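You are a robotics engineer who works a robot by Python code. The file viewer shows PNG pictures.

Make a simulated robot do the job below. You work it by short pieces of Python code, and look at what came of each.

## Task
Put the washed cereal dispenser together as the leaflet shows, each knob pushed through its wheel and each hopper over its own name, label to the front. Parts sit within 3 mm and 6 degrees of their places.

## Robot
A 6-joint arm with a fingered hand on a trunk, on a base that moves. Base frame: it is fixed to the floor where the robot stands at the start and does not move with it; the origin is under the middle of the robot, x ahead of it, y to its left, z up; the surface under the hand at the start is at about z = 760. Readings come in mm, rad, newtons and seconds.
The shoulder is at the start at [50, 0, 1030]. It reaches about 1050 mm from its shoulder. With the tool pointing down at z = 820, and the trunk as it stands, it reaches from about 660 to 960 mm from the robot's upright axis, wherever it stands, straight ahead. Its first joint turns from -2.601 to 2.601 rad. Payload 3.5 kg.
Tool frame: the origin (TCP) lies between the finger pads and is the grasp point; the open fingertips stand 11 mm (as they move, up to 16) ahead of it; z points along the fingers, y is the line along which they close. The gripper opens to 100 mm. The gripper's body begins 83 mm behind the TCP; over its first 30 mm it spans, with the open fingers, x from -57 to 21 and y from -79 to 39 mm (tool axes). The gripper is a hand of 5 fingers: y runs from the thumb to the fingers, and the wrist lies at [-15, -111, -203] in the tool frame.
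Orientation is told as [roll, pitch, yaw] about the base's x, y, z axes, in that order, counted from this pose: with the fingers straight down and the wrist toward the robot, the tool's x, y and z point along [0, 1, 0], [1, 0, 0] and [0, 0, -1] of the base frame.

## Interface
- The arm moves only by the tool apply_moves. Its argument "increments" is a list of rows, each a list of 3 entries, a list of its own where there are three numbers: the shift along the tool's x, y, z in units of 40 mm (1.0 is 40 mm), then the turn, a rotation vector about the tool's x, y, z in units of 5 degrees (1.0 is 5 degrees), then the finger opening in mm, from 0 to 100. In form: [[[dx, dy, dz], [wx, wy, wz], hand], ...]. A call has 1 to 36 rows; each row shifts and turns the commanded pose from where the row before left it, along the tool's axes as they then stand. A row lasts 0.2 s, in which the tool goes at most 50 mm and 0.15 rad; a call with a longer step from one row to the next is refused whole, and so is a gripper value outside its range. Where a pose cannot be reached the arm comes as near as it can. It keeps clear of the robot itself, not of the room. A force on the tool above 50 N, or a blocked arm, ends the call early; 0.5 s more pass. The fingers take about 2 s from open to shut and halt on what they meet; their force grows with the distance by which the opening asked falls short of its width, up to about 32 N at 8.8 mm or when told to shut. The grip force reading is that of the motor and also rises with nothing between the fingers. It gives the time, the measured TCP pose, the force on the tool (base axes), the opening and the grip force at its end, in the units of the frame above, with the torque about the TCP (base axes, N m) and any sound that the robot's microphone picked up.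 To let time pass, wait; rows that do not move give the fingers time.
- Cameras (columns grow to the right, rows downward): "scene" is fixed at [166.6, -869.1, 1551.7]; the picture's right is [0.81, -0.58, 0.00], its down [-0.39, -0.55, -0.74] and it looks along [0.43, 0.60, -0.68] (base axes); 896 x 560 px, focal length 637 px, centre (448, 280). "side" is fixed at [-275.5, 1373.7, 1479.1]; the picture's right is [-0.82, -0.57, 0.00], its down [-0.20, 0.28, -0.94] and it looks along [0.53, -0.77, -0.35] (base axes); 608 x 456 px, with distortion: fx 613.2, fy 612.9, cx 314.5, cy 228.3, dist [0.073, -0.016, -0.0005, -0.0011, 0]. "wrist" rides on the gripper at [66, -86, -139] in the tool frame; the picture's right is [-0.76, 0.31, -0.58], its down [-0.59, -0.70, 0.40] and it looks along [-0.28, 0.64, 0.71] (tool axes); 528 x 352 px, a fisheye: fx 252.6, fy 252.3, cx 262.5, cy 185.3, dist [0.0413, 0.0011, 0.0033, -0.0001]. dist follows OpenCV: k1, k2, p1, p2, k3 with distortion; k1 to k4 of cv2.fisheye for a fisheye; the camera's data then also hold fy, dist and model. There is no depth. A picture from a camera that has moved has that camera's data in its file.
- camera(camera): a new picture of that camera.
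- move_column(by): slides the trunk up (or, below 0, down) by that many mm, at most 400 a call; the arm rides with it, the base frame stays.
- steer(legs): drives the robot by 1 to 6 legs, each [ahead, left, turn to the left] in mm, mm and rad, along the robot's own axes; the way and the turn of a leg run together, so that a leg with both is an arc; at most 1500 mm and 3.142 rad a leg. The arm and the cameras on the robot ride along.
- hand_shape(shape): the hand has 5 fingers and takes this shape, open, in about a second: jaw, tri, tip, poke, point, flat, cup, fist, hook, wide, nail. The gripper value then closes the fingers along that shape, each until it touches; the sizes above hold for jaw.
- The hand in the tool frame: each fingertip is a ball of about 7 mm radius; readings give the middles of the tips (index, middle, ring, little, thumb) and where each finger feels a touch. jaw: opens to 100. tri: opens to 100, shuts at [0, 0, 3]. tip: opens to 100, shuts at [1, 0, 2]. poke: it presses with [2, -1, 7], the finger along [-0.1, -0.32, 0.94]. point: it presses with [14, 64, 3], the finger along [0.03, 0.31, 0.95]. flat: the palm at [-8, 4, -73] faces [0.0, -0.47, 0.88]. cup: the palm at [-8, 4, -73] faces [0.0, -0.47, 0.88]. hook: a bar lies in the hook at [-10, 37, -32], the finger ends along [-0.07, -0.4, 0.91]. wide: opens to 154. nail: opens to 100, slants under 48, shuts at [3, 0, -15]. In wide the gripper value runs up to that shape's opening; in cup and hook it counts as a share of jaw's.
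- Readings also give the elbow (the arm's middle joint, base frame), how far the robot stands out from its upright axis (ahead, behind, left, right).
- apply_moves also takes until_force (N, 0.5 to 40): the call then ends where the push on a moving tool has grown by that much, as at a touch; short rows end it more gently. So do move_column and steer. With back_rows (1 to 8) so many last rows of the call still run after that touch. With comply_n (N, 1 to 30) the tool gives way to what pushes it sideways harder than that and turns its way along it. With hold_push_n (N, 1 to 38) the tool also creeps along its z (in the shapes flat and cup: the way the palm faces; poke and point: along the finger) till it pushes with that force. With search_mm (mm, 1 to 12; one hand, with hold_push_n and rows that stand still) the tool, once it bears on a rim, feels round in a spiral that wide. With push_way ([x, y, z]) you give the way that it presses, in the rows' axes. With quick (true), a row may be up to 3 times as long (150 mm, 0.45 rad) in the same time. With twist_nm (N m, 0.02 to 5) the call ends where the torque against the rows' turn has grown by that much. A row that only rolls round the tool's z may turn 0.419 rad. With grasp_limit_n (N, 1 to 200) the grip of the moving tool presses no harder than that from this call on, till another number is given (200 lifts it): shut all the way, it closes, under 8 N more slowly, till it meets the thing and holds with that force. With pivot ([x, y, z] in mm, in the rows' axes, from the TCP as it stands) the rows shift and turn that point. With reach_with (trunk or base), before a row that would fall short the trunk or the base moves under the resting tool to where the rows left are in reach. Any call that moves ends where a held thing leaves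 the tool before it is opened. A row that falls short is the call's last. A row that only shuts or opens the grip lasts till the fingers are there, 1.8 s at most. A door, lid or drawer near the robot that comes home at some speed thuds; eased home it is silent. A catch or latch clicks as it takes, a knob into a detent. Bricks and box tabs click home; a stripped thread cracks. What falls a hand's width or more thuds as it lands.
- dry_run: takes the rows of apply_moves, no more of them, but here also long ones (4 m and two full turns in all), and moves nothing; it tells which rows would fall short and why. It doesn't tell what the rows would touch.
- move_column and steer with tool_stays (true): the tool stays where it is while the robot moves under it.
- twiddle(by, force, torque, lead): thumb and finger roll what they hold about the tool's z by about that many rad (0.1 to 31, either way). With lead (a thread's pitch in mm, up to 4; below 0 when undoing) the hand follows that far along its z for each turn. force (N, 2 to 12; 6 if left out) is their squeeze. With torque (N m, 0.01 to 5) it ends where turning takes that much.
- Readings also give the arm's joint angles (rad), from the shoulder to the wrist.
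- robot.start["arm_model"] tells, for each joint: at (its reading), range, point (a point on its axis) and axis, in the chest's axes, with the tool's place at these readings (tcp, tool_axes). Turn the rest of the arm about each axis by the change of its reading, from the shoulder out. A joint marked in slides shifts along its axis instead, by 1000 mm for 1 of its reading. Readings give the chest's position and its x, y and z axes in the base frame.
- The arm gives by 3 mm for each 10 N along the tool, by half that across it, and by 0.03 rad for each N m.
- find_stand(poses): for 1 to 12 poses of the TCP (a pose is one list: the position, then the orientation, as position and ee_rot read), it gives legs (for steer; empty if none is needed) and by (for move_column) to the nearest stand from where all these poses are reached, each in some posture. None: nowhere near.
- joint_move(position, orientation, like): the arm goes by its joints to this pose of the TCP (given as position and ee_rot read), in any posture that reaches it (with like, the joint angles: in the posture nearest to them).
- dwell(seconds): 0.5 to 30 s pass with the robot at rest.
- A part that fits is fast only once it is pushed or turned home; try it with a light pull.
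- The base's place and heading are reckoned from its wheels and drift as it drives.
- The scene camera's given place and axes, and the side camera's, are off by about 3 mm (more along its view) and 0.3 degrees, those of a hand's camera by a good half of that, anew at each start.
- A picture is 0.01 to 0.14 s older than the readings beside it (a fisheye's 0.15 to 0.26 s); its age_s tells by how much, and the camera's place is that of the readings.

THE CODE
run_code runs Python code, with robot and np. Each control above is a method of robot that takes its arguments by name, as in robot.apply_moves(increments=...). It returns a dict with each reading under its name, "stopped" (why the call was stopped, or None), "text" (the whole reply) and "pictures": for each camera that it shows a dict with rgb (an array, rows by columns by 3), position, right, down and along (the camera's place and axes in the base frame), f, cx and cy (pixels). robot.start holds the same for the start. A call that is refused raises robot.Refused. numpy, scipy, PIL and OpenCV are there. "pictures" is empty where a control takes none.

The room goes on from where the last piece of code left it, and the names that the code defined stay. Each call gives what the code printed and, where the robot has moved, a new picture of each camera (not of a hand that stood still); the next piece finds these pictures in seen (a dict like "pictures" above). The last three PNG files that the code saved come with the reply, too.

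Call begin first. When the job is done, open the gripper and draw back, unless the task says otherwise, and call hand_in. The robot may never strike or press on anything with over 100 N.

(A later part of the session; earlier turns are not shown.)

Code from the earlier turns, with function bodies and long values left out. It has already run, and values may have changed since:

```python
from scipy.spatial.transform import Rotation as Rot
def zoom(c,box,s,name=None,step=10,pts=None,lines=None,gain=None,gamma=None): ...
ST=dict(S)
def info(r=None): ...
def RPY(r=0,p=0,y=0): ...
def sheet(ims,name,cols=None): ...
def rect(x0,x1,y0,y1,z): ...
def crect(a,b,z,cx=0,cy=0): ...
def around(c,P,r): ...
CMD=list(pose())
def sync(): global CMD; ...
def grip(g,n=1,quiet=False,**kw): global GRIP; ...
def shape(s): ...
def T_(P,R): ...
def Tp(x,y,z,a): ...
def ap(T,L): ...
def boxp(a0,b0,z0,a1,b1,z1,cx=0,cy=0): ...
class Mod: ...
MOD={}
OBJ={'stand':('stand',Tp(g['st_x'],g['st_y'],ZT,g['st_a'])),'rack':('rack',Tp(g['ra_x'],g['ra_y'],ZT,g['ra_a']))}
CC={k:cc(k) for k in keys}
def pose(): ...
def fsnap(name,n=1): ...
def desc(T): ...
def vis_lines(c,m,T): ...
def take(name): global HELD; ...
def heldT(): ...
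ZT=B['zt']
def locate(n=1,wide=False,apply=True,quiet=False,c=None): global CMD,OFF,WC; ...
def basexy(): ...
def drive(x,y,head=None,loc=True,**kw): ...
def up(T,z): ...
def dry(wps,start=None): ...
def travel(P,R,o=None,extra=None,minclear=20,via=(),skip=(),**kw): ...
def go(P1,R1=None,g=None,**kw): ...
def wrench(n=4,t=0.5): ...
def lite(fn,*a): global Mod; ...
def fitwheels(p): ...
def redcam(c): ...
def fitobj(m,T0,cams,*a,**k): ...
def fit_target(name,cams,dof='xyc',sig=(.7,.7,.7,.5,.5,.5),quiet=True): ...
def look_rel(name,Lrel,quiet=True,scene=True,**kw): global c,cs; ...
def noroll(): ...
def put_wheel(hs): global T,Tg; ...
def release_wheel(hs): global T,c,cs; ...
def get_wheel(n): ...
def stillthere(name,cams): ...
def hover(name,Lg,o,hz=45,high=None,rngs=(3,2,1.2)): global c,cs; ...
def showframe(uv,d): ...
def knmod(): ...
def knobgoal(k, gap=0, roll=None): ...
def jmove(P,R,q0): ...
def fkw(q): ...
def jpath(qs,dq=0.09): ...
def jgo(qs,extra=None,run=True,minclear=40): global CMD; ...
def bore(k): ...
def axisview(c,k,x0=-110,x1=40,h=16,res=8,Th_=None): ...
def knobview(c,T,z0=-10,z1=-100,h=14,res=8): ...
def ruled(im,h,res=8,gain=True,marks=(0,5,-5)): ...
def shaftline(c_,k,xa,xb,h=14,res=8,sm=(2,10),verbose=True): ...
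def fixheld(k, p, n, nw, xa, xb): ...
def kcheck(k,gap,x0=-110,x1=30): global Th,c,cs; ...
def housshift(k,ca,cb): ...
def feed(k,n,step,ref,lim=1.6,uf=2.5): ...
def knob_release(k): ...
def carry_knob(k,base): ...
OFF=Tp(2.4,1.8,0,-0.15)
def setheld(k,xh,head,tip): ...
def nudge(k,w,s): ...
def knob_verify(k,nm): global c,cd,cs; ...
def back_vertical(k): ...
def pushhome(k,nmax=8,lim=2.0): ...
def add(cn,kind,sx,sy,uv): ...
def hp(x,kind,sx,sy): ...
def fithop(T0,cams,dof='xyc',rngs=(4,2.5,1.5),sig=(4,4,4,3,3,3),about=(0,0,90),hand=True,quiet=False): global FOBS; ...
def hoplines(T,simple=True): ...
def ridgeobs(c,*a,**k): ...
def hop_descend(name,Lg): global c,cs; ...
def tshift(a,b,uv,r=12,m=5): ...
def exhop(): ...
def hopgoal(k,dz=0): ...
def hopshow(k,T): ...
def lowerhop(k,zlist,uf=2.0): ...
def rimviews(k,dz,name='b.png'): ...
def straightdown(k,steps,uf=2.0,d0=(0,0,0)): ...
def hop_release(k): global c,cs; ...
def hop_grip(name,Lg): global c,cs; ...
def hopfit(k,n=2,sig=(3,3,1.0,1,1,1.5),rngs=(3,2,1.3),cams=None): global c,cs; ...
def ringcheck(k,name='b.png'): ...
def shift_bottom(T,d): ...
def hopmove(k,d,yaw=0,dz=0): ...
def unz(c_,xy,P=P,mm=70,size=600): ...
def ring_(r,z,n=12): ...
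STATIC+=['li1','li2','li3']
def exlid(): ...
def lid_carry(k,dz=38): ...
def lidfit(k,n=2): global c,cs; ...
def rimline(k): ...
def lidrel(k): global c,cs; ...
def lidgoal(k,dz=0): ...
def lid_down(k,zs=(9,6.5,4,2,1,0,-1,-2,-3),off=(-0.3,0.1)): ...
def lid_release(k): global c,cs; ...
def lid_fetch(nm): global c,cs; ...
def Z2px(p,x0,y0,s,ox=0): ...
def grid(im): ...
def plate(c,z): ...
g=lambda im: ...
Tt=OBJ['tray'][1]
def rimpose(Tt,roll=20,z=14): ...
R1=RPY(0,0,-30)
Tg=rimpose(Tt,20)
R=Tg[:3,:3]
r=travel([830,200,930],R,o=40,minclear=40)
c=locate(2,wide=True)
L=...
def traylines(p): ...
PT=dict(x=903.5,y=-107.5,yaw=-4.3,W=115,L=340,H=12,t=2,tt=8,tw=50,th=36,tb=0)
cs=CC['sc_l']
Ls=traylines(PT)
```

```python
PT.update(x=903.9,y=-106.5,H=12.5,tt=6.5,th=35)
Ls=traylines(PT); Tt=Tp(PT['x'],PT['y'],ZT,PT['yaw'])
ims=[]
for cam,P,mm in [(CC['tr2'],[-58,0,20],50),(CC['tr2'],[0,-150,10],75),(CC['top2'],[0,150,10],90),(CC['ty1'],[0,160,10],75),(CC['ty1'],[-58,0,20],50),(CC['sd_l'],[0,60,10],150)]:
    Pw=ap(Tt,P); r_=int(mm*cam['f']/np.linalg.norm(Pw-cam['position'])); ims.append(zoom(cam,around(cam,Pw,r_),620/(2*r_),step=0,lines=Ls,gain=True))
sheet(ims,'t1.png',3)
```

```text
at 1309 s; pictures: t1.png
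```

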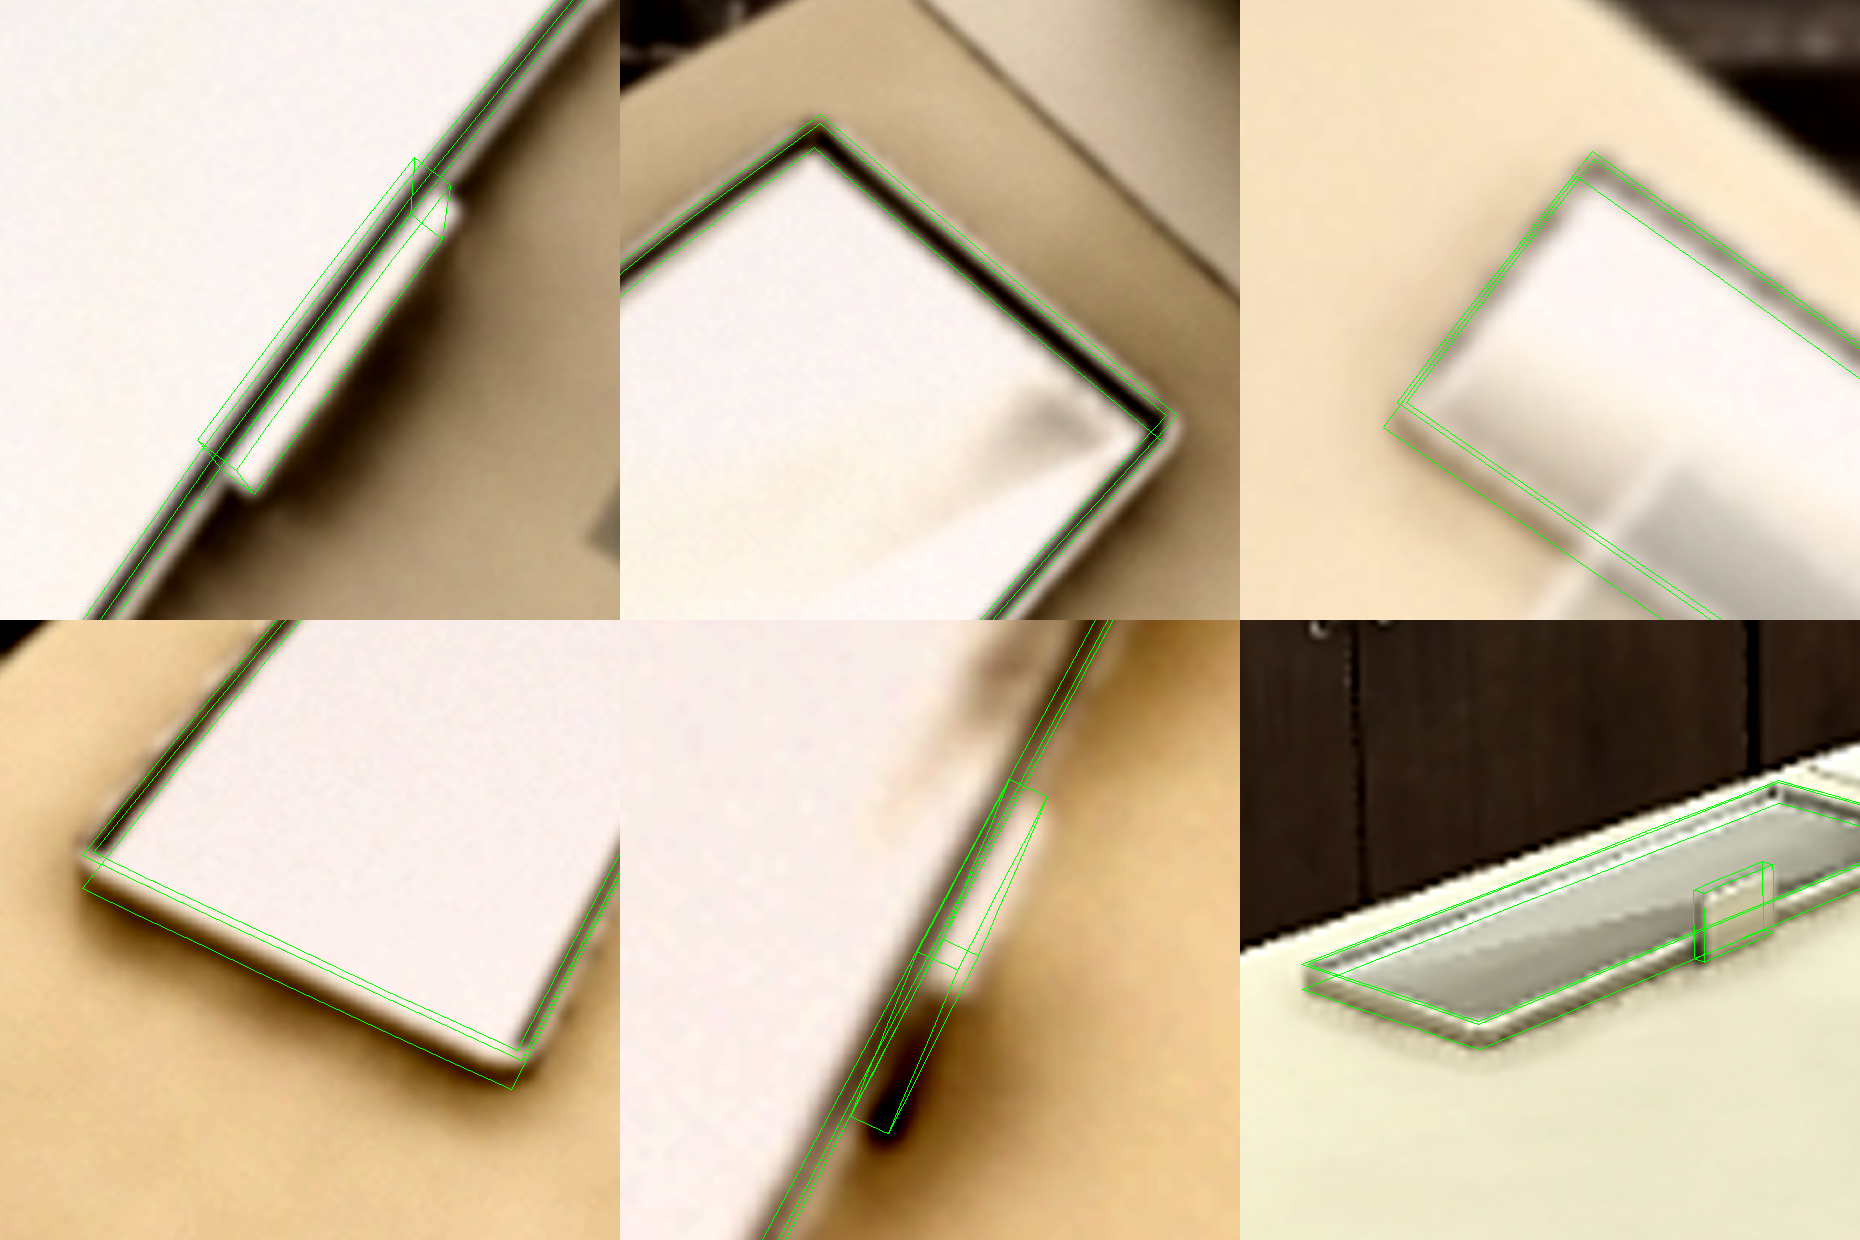

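```python
PT.update(x=903.6,tt=7.2,th=33.5)
TRW,TRL,TRH=115,340,12.5
tabx=-TRW/2-3.6
MOD['tray']=Mod([crect(TRW,TRL,TRH),crect(TRW,TRL,0.3)],[boxp(TRW,TRL,0,TRW,TRL,TRH),boxp(7.2,50,0,7.2,50,33.5,tabx,0)])
Tt=Tp(PT['x'],PT['y'],ZT,PT['yaw']); OBJ['tray']=('tray',Tt)
def trl(T):
    q=dict(PT); q.update(x=0,y=0,yaw=0); return [ap(T,l-[0,0,ZT]) for l in traylines(q)]
def rimpose(Tt,roll=20,z=14):
    R=Tt[:3,:3]@Rot.from_euler('y',-roll,degrees=True).as_matrix()@RPY(0,0,-90)
    return T_(ap(Tt,[-1,168,z]),R)
Tg=rimpose(Tt,20); R=Tg[:3,:3]
print(dry([(Tg[:3,3]+[0,0,30],R),(Tg[:3,3],R)]))
r=travel(Tg[:3,3]+[0,0,30],R,o=32,minclear=15,step=20); info(r)
c=locate(2,wide=True); cs=fsnap('scene',4); cd=fsnap('side',4)
tips=ap(T_(*CMD),np.array(ST['fingertips'])[[0,4]]); print('tips in tray frame',ap(np.linalg.inv(Tt),tips).round(1))
ims=[]
for cam in (c,cs,cd):
    Pw=ap(Tt,[0,165,20]); r_=int(80*cam['f']/np.linalg.norm(Pw-cam['position'])); ims.append(zoom(cam,around(cam,Pw,r_),640/(2*r_),step=0,lines=trl(Tt),pts=tips))
sheet(ims,'t1.png',3)
```

```text
every row is in reach
stop None | p [909.1, 57.0, 805.7] rpy [ 20.    0.1 -94.3] | F [0.2, 0.5, -0.4] T [0.05, -0.03, -0.01] | open 31.6 gf 0.1 | q [0.333, 1.288, 0.0, 0.302, -0.709, -0.93, 1.787] | t 1311.6
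locate n 70 med 0.15 corr [ 1.04  2.64  0.4   0.17 -0.09 -0.31] sd [0.72 2.83 0.65]
tips in tray frame [[  1.5 147.8  40.5]
 [  0.7 194.7  41.4]]
at 1312 s; pictures: scene, wrist, side, t1.png
```

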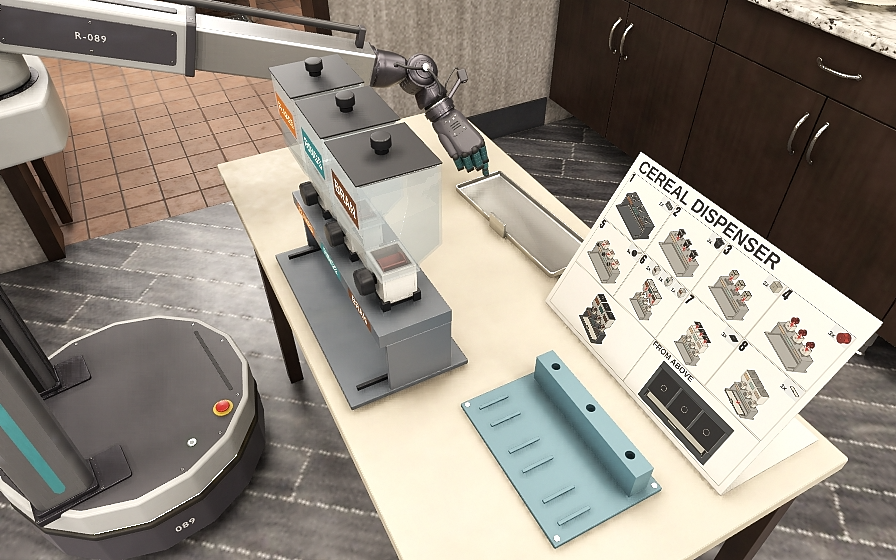

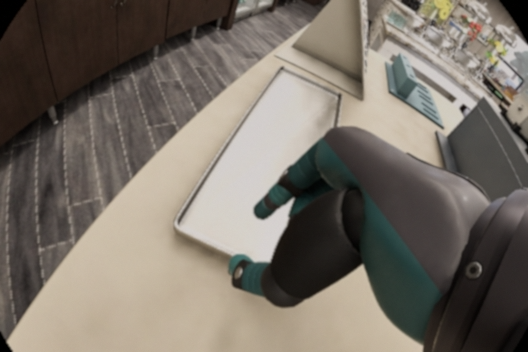

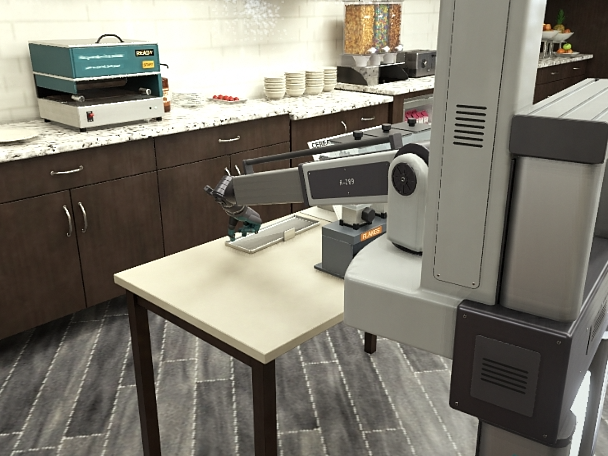

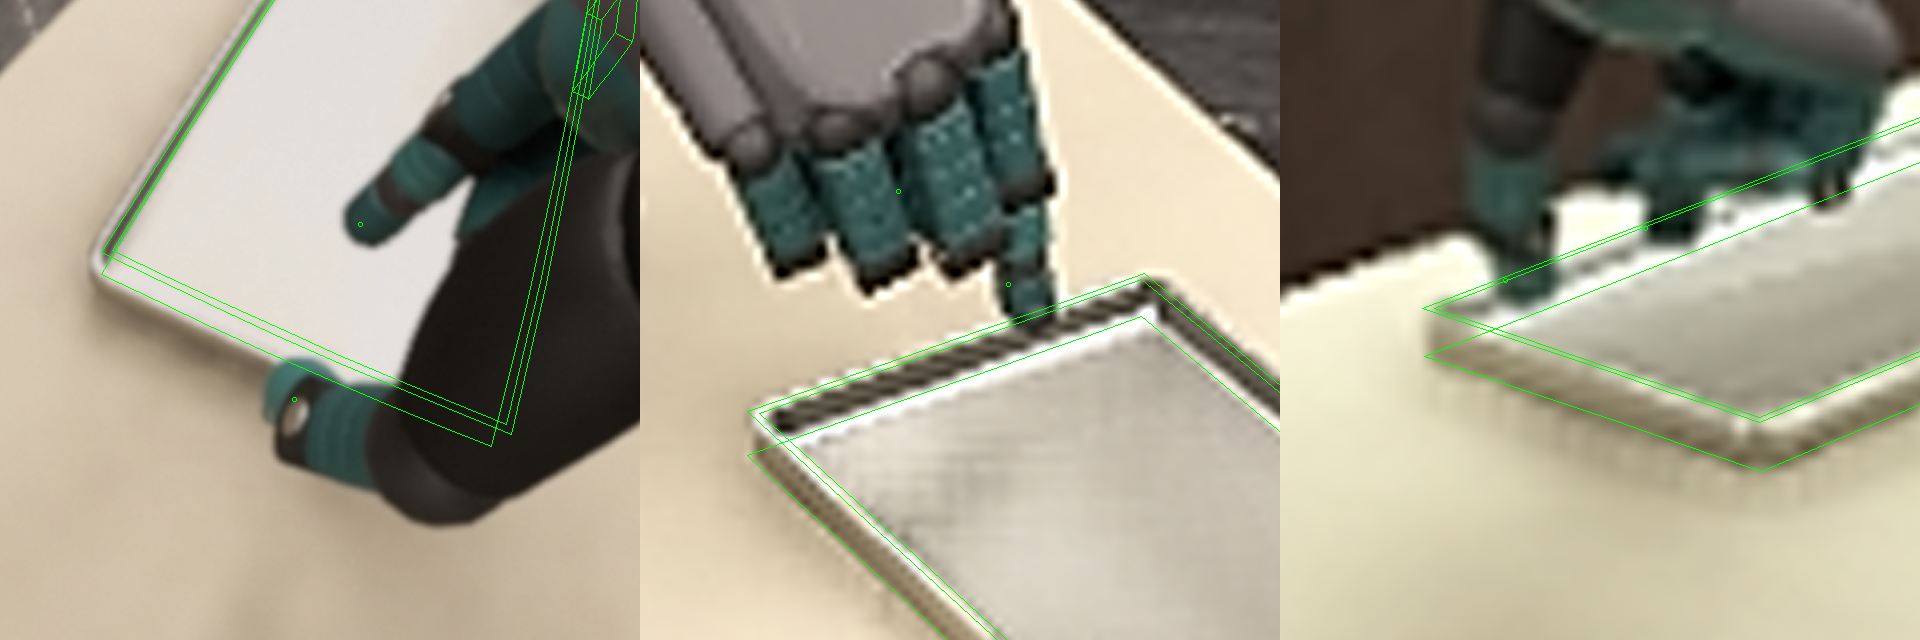

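```python
def nudge(d):
    global CMD,OFF
    D=np.eye(4); D[:3,3]=d; CMD=[CMD[0]+d,CMD[1]]; OFF=D@OFF
def trayshow(Tt,P,cams,mm=80,name='t1.png',size=640,extra=()):
    tips=ap(T_(*CMD),np.array(ST['fingertips'])); ims=[]
    for cam in cams:
        Pw=ap(Tt,P); r_=int(mm*cam['f']/np.linalg.norm(Pw-cam['position'])); ims.append(zoom(cam,around(cam,Pw,r_),size/(2*r_),step=0,lines=trl(Tt)+list(extra),pts=tips))
    sheet(ims,name,min(3,len(ims)))
nudge(np.array([0,-6.,0])); STATIC.append('tray')
c=locate(2,wide=True); c=locate(2)
tips=ap(T_(*CMD),np.array(ST['fingertips'])[[0,4]]); print('tips in tray frame',ap(np.linalg.inv(Tt),tips).round(1))
trayshow(Tt,[0,165,20],[c,cs,cd])
```

```text
locate n 107 med 0.17 corr [-1.58 -0.34  0.26  0.02 -0.1   0.36] sd [0.41 0.52 0.59]
locate n 106 med 0.16 corr [-0.04  0.05  0.09 -0.01 -0.02 -0.01] sd [0.38 0.48 0.56]
tips in tray frame [[  0.5 141.4  40.9]
 [ -0.6 188.3  41.8]]
at 1313 s; pictures: scene, wrist, side, t1.png
```

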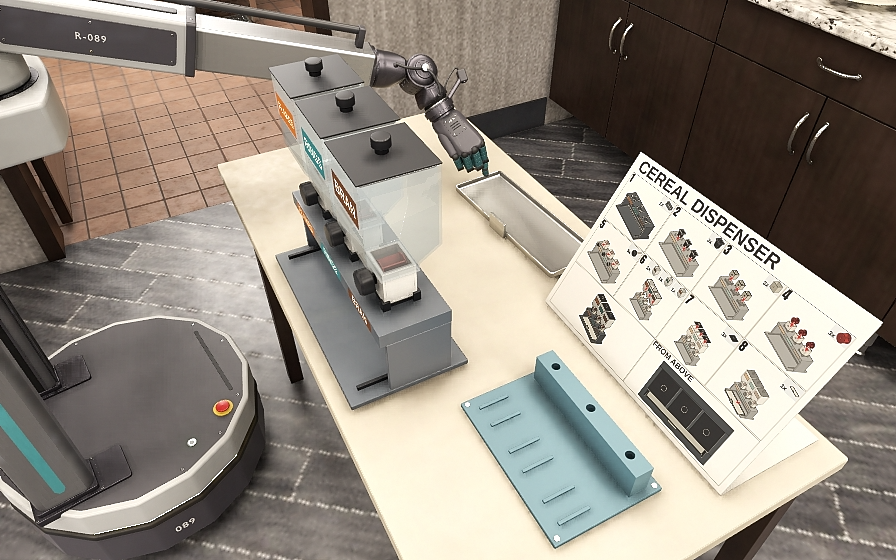

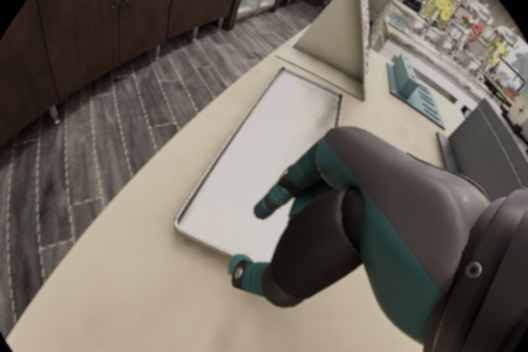

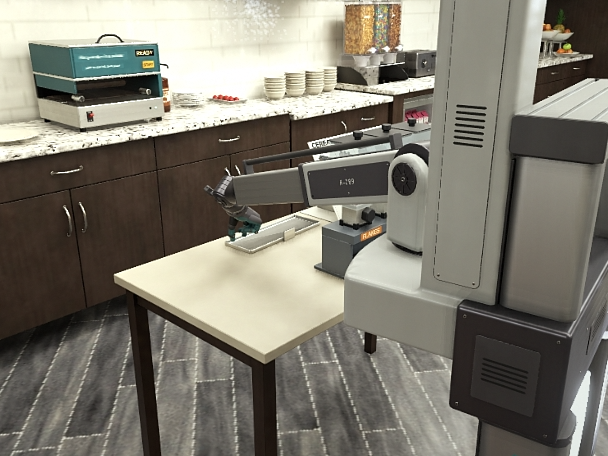

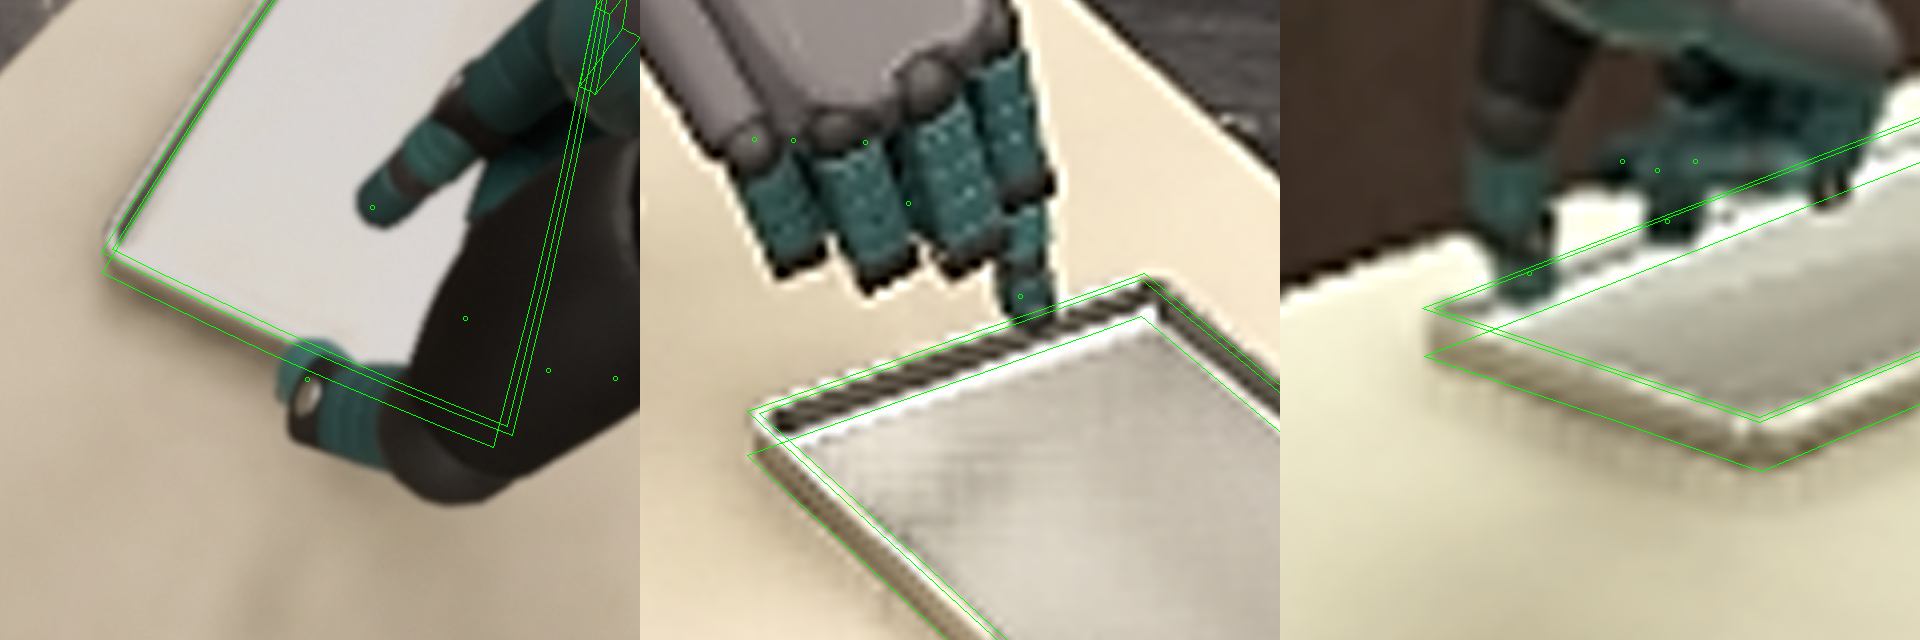

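```python
STATIC.remove('tray')
Tg=rimpose(Tt,20,z=19); 
r=go(Tg[:3,3],Tg[:3,:3],step=6,until_force=2,quiet=True); print(r['stopped'])
F0=wrench()[0]; print(F0)
r=grip(16,n=1)
for z in (16.5,15,13.5,12.5,11.5):
    Tg=rimpose(Tt,20,z=z); r=go(Tg[:3,3],Tg[:3,:3],step=1.5,until_force=2,quiet=True); F=wrench(3)[0]
    print(z,(F-F0).round(1),r['stopped'],r.get('touch'),round(pose()[0][2]-ZT,1))
    if r['stopped'] or F[2]-F0[2]>1.2 or r.get('touch'): break
c=locate(2,apply=False); cs=fsnap('scene',3); cd=fsnap('side',3)
trayshow(Tt,[0,165,20],[c,cs,cd])
```

```text
None
[ 0.38 -0.08  0.3 ]
stop None | p [910.2, 61.4, 778.5] rpy [ 19.8  -0.4 -94. ] | F [-0.5, 0.6, -0.4] T [0.01, 0.02, 0.03] | open 22.5 gf 7.9 | q [0.326, 1.257, 0.0, 0.309, -0.735, -0.909, 1.815] | t 1318.2
   tips [[0.5, 16.2, 3.1], [-9.2, -11.2, -33.2], [-24.2, -17.2, -41.0], [-33.4, -16.0, -49.2], [0.5, -15.0, 3.3]]
16.5 [-0.4 -0.4 -0.6] None None 16.0
15 [ 0.1 -0.2  0. ] None None 14.3
13.5 [0.3 0.4 1. ] None [[-4.3, 17.7, 8.3], None, None, None, None] 13.4
locate n 81 med 0.15 corr [ 1.3   0.33  0.02 -0.21  0.12  0.09] sd [0.55 1.13 0.6 ]
at 1325 s; pictures: scene, wrist, side, t1.png
```

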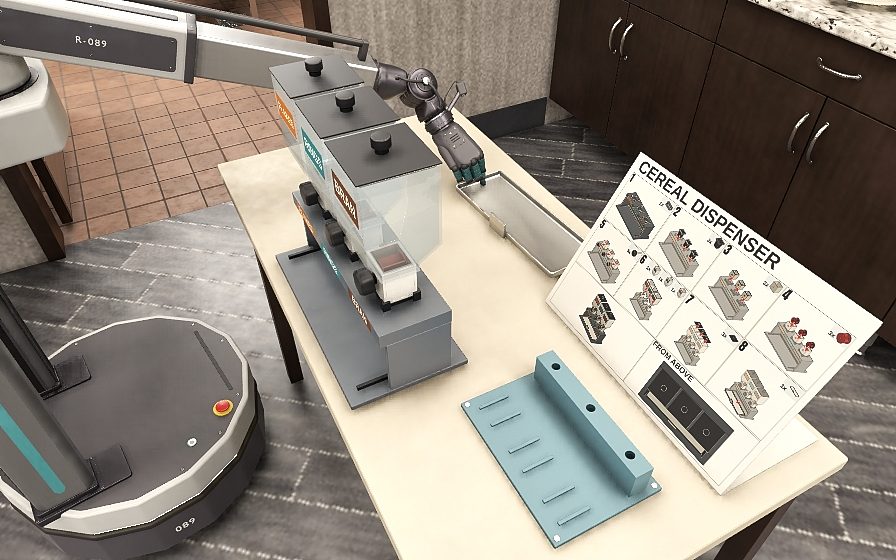

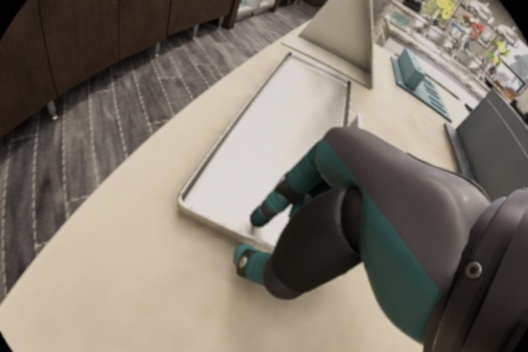

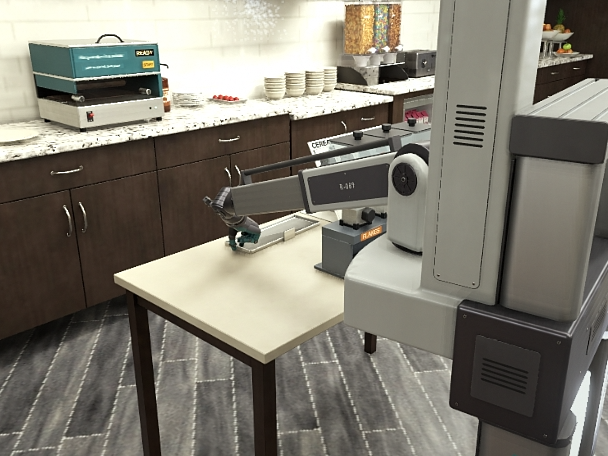

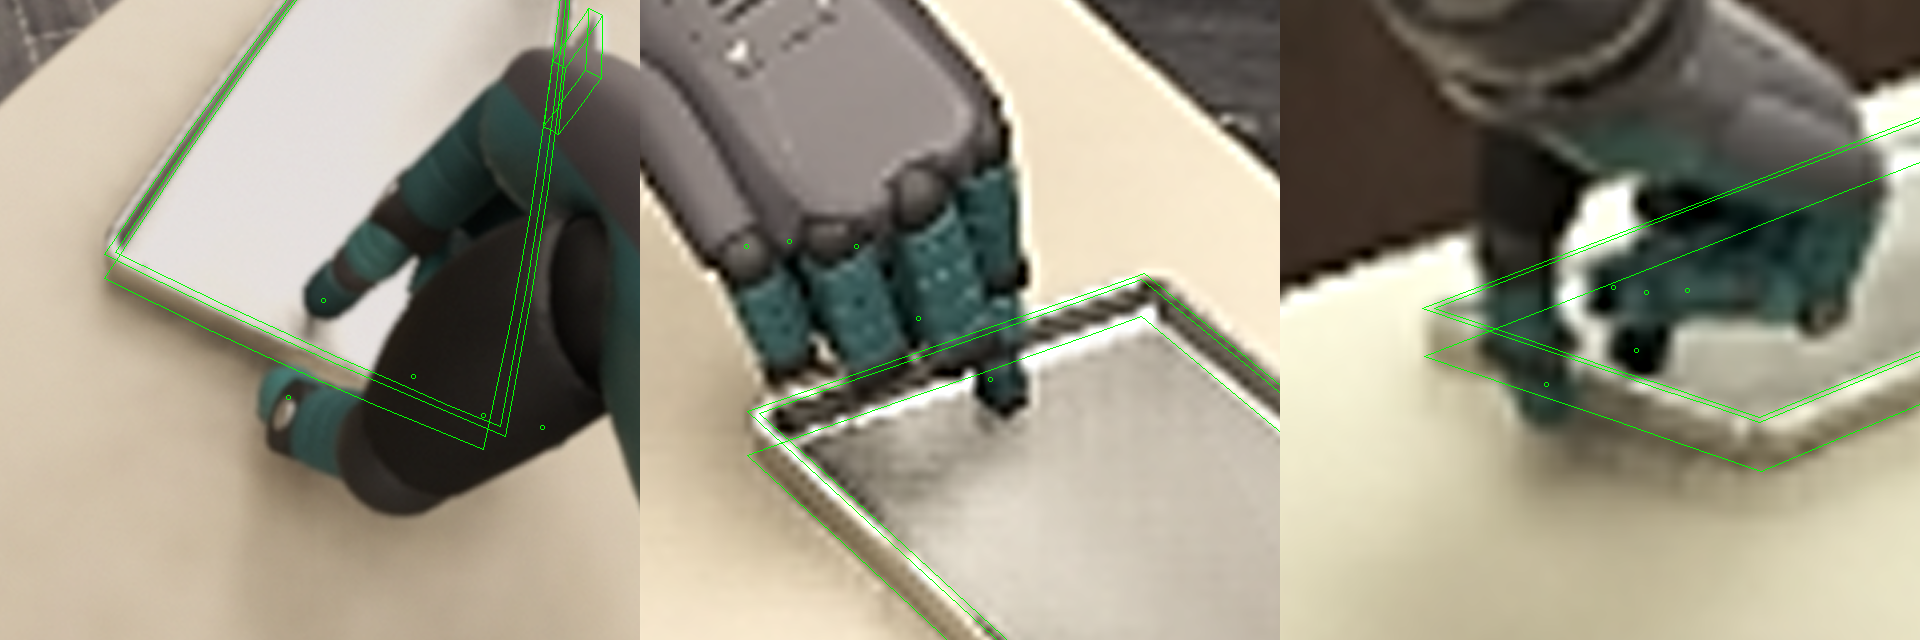

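```python
r=go(CMD[0]+[0,0,0.6],step=1,quiet=True)
r=grip(0,n=2,grasp_limit_n=10)
print(wrench())
r=go(CMD[0]+[0,0,2.5],step=1.5,quiet=True); print(r.get('touch'),wrench())
ax=Tt[:3,1]
r=go(CMD[0]+ax*25,step=5,until_force=6,quiet=True); info(r); print(wrench())
c=locate(2,apply=False); cs=fsnap('scene',3); cd=fsnap('side',3)
T2=Tt@Tp(0,25,0,0)
trayshow(T2,[0,120,20],[c,cs,cd],mm=130)
```

```text
stop None | p [908.9, 60.5, 773.6] rpy [ 19.8  -0.4 -94. ] | F [0.2, 0.3, 1.0] T [-0.03, -0.02, 0.03] | open 10.0 gf 0.1 | q [0.328, 1.25, 0.0, 0.311, -0.738, -0.904, 1.82] | t 1326.9
    touch: [[-5.0, 17.1, 8.6], -, -, -, -]
   tips [[0.8, 13.8, 3.4], [-9.2, -12.3, -32.3], [-22.8, -16.9, -41.7], [-33.4, -16.0, -49.2], [-0.2, -12.2, 3.0]]
(array([-0.3 ,  0.25,  0.55]), array([0.01, 0.01, 0.  ]))
None (array([-0.23,  0.28, -0.32]), array([-0.01, -0.01, -0.02]))
stop None | p [909.7, 86.4, 778.2] rpy [ 19.8  -0.5 -94.1] | F [-1.0, -1.6, 3.3] T [-0.01, -0.02, -0.08] | open 0.2 gf 10.5 | q [0.293, 1.251, 0.0, 0.304, -0.747, -0.927, 1.85] | t 1335.0
(array([-0.4 , -1.98,  2.23]), array([ 0.  ,  0.01, -0.05]))
locate n 84 med 0.16 corr [ 1.17  0.51  0.38 -0.22  0.12  0.02] sd [0.56 1.07 0.6 ]
at 1338 s; pictures: scene, wrist, side, t1.png
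```

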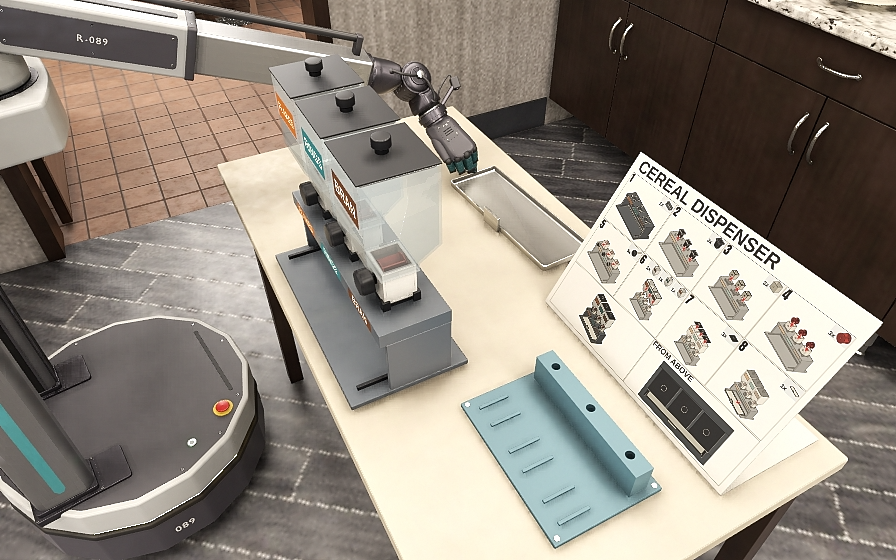

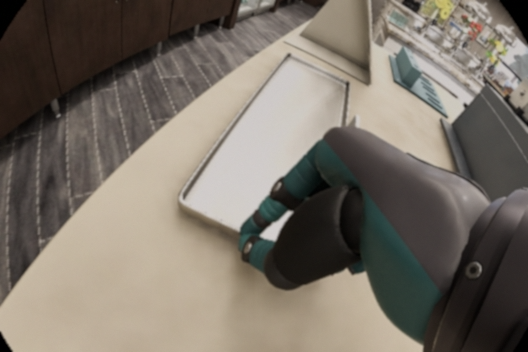

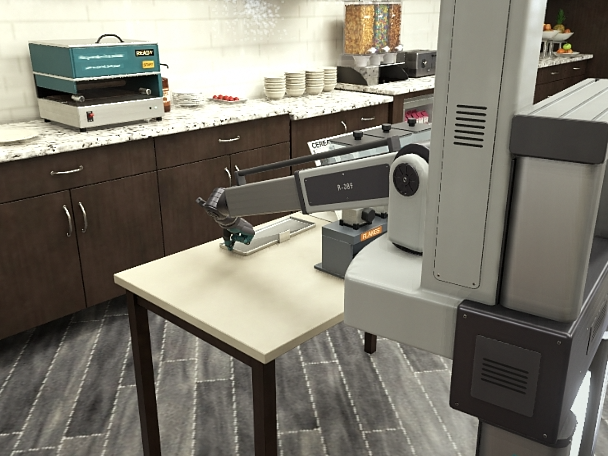

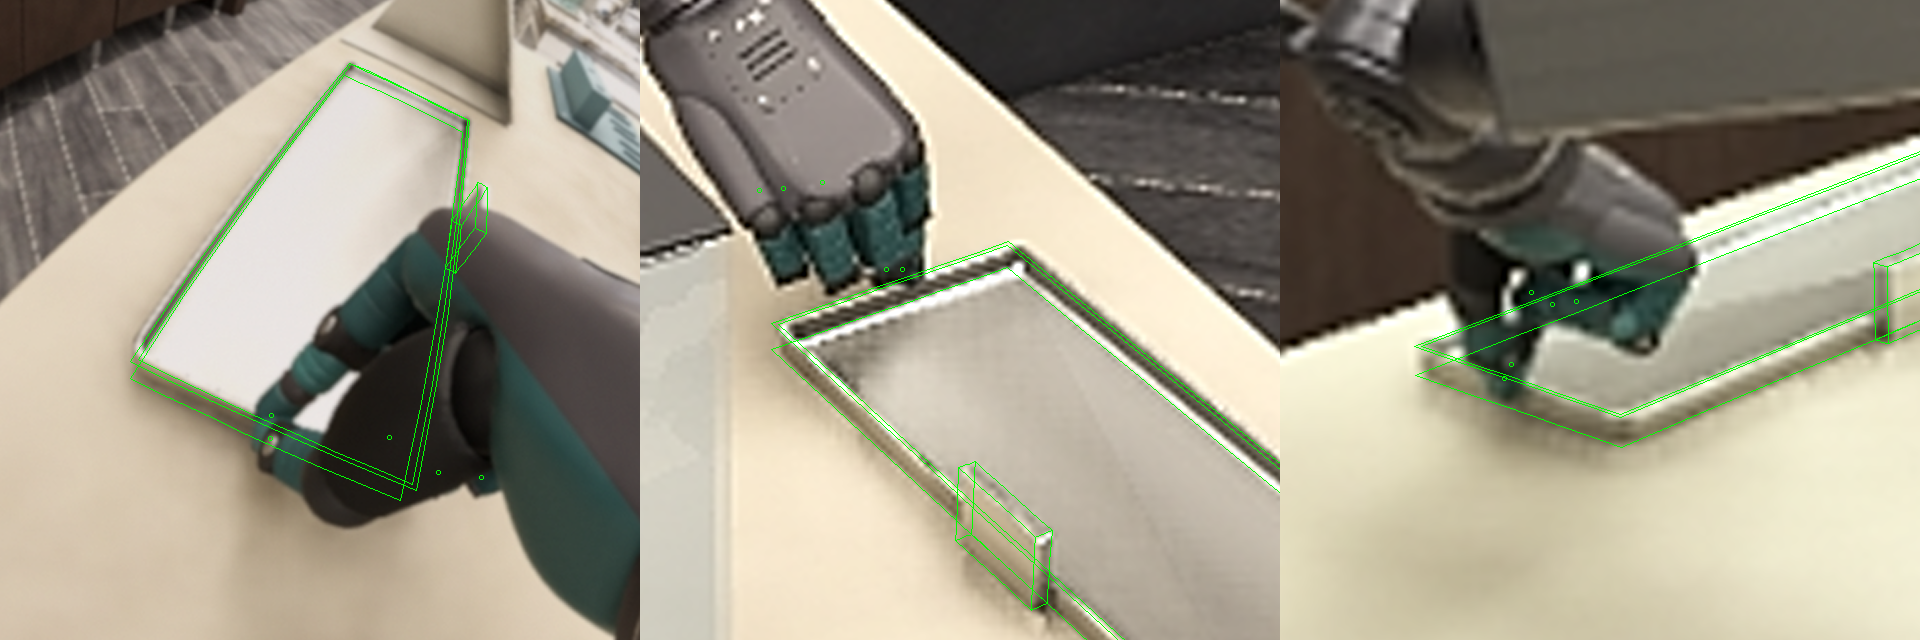

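```python
r=grip(14,n=3)
Tt=Tt@Tp(0,24,0,0); OBJ['tray']=('tray',Tt)
for z in (15.5,14.5):
    Tg=rimpose(Tt,20,z=z); r=go(Tg[:3,3]+[0,0.8,0],Tg[:3,:3],step=1.5,until_force=2,quiet=True); F=wrench(2)[0]
    print(z,F.round(1),r['stopped'],r.get('touch'),round(pose()[0][2]-ZT,1))
r=grip(0,n=10,grasp_limit_n=10)
print(wrench()); info(ST)
c=locate(2,apply=False); cs=fsnap('scene',3); cd=fsnap('side',3)
trayshow(Tt,[0,165,20],[c,cs,cd],mm=60)
```

```text
stop None | p [911.1, 86.8, 776.7] rpy [ 19.8  -0.4 -94. ] | F [0.3, 0.1, -0.5] T [0.02, -0.02, 0.0] | open 14.9 gf 0.1 | q [0.293, 1.25, 0.0, 0.304, -0.745, -0.927, 1.85] | t 1339.0
   tips [[1.9, 15.3, 3.4], [-7.9, -10.5, -32.2], [-24.4, -15.2, -41.1], [-33.3, -16.0, -49.5], [-0.2, -15.6, 2.7]]
15.5 [0.2 0.1 0.1] None None 14.9
14.5 [-0.2  0.9 -0.1] None None 13.9
stop None | p [911.4, 87.0, 774.1] rpy [ 19.8  -0.4 -94.1] | F [0.1, 1.4, 0.3] T [0.04, 0.01, 0.0] | open 0.3 gf 9.8 | q [0.293, 1.248, 0.0, 0.305, -0.745, -0.925, 1.852] | t 1346.2
    touch: [[2.5, 3.0, 1.7], -, -, -, [1.2, 0.2, 3.8]]
   tips [[1.7, 6.5, 1.6], [-7.9, -12.0, -43.0], [-23.3, -20.4, -53.9], [-30.5, -16.5, -63.5], [0.8, -4.2, 4.6]]
(array([-0.02,  0.75,  0.12]), array([0.03, 0.01, 0.02]))
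stop None | p [911.4, 87.0, 774.1] rpy [ 19.8  -0.4 -94. ] | F [-0.2, 0.1, -0.5] T [0.02, 0.01, 0.01] | open 0.3 gf 10.3 | q [0.293, 1.248, 0.0, 0.305, -0.745, -0.925, 1.852] | t 1348.2
    touch: [[2.4, 2.5, 2.1], -, -, -, [0.5, 0.1, 4.0]]
locate n 86 med 0.2 corr [ 1.22  1.42 -0.92 -0.16  0.16  0.06] sd [0.56 1.09 0.6 ]
at 1349 s; pictures: scene, wrist, side, t1.png
```

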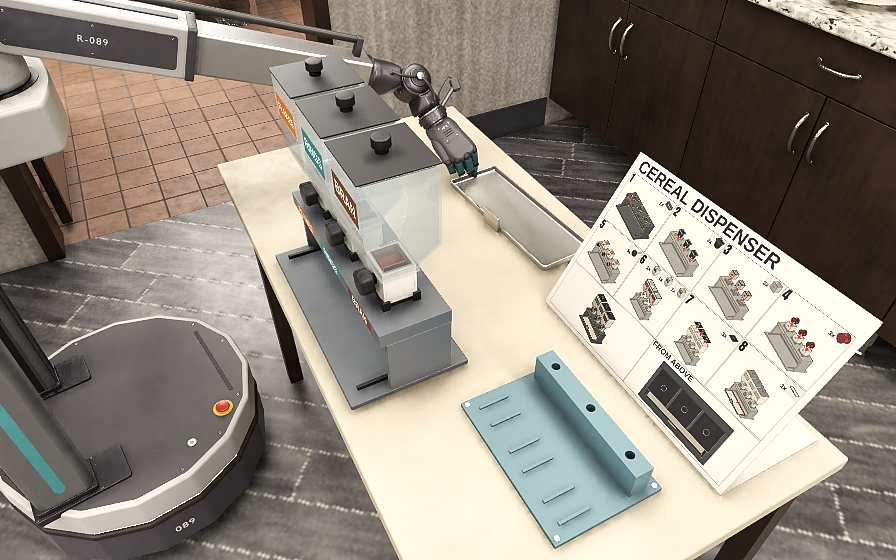

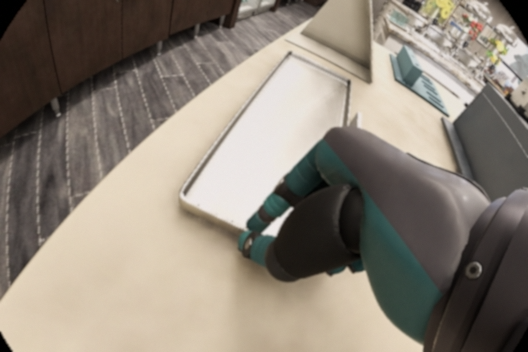

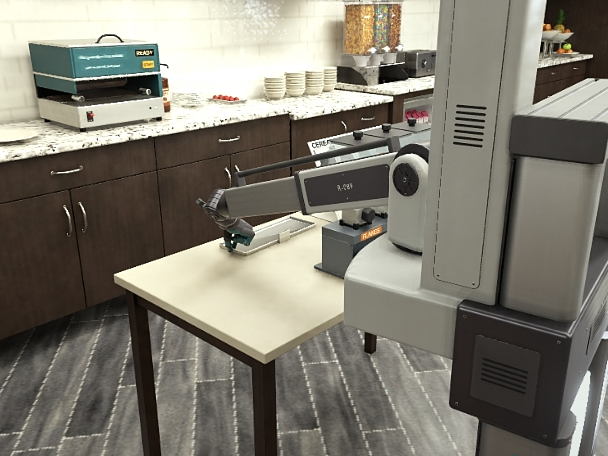

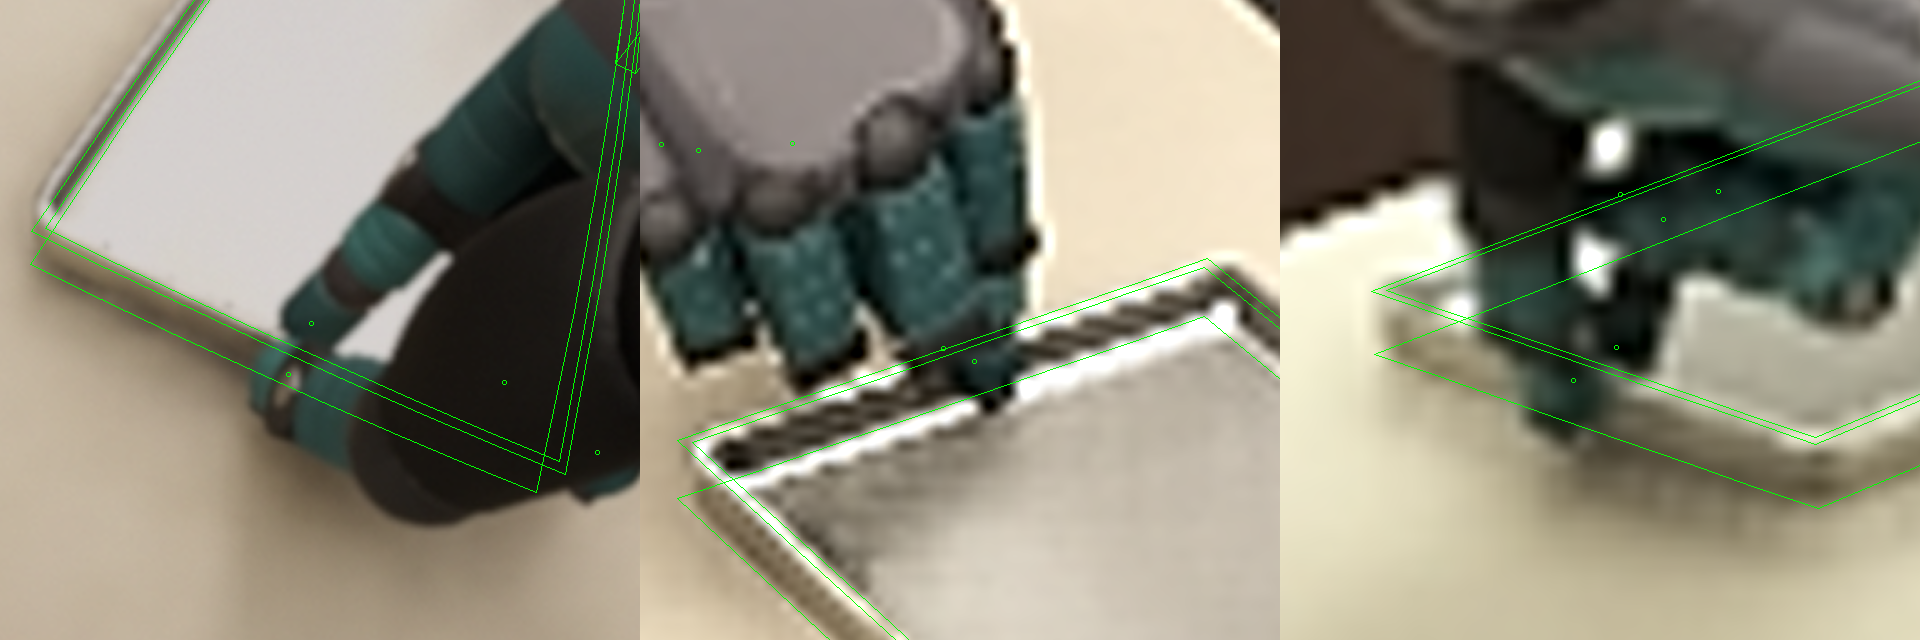

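```python
take('tray')
r=go(CMD[0]+[0,0,2],step=1,quiet=True); print(r.get('touch'),wrench())
for i in range(2):
    r=go(CMD[0]+[0,65,0],step=5,until_force=6,quiet=True); info(r)
    if r['stopped']: break
print(wrench())
c=locate(2,apply=False); cs=fsnap('scene',3); cd=fsnap('side',3)
T2=heldT(); print(desc(T2))
trayshow(T2,[0,0,20],[c,cs,cd],mm=200)
```

```text
[[1.9, 2.9, 1.8], None, None, None, [1.2, 0.3, 3.9]] (array([-0.3 , -0.1 , -0.35]), array([ 0.03, -0.  , -0.01]))
stop None | p [910.2, 150.8, 775.5] rpy [ 19.8  -0.4 -94. ] | F [0.4, 1.1, -0.8] T [0.0, -0.01, -0.02] | open 0.3 gf 9.9 | q [0.209, 1.243, 0.0, 0.29, -0.763, -0.976, 1.927] | t 1355.0
    touch: [[2.4, 2.6, 1.9], -, -, -, [1.1, 0.1, 3.7]]
stop None | p [908.9, 215.7, 774.8] rpy [ 19.7  -0.3 -93.9] | F [-0.1, -0.1, 0.6] T [0.02, 0.02, -0.04] | open 0.3 gf 9.8 | q [0.12, 1.237, 0.0, 0.279, -0.775, -1.03, 2.002] | t 1358.1
    touch: [[4.4, 1.7, 1.8], -, -, -, [3.1, -1.0, 4.0]]
(array([ 0.08, -0.47,  0.17]), array([ 0.02,  0.01, -0.02]))
locate n 98 med 0.14 corr [-1.37  0.58 -2.59 -0.13  0.2   0.1 ] sd [0.62 1.06 0.58]
[905.4   47.43 762.45   0.     0.    -4.3 ]
at 1361 s; pictures: scene, wrist, side, t1.png
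```

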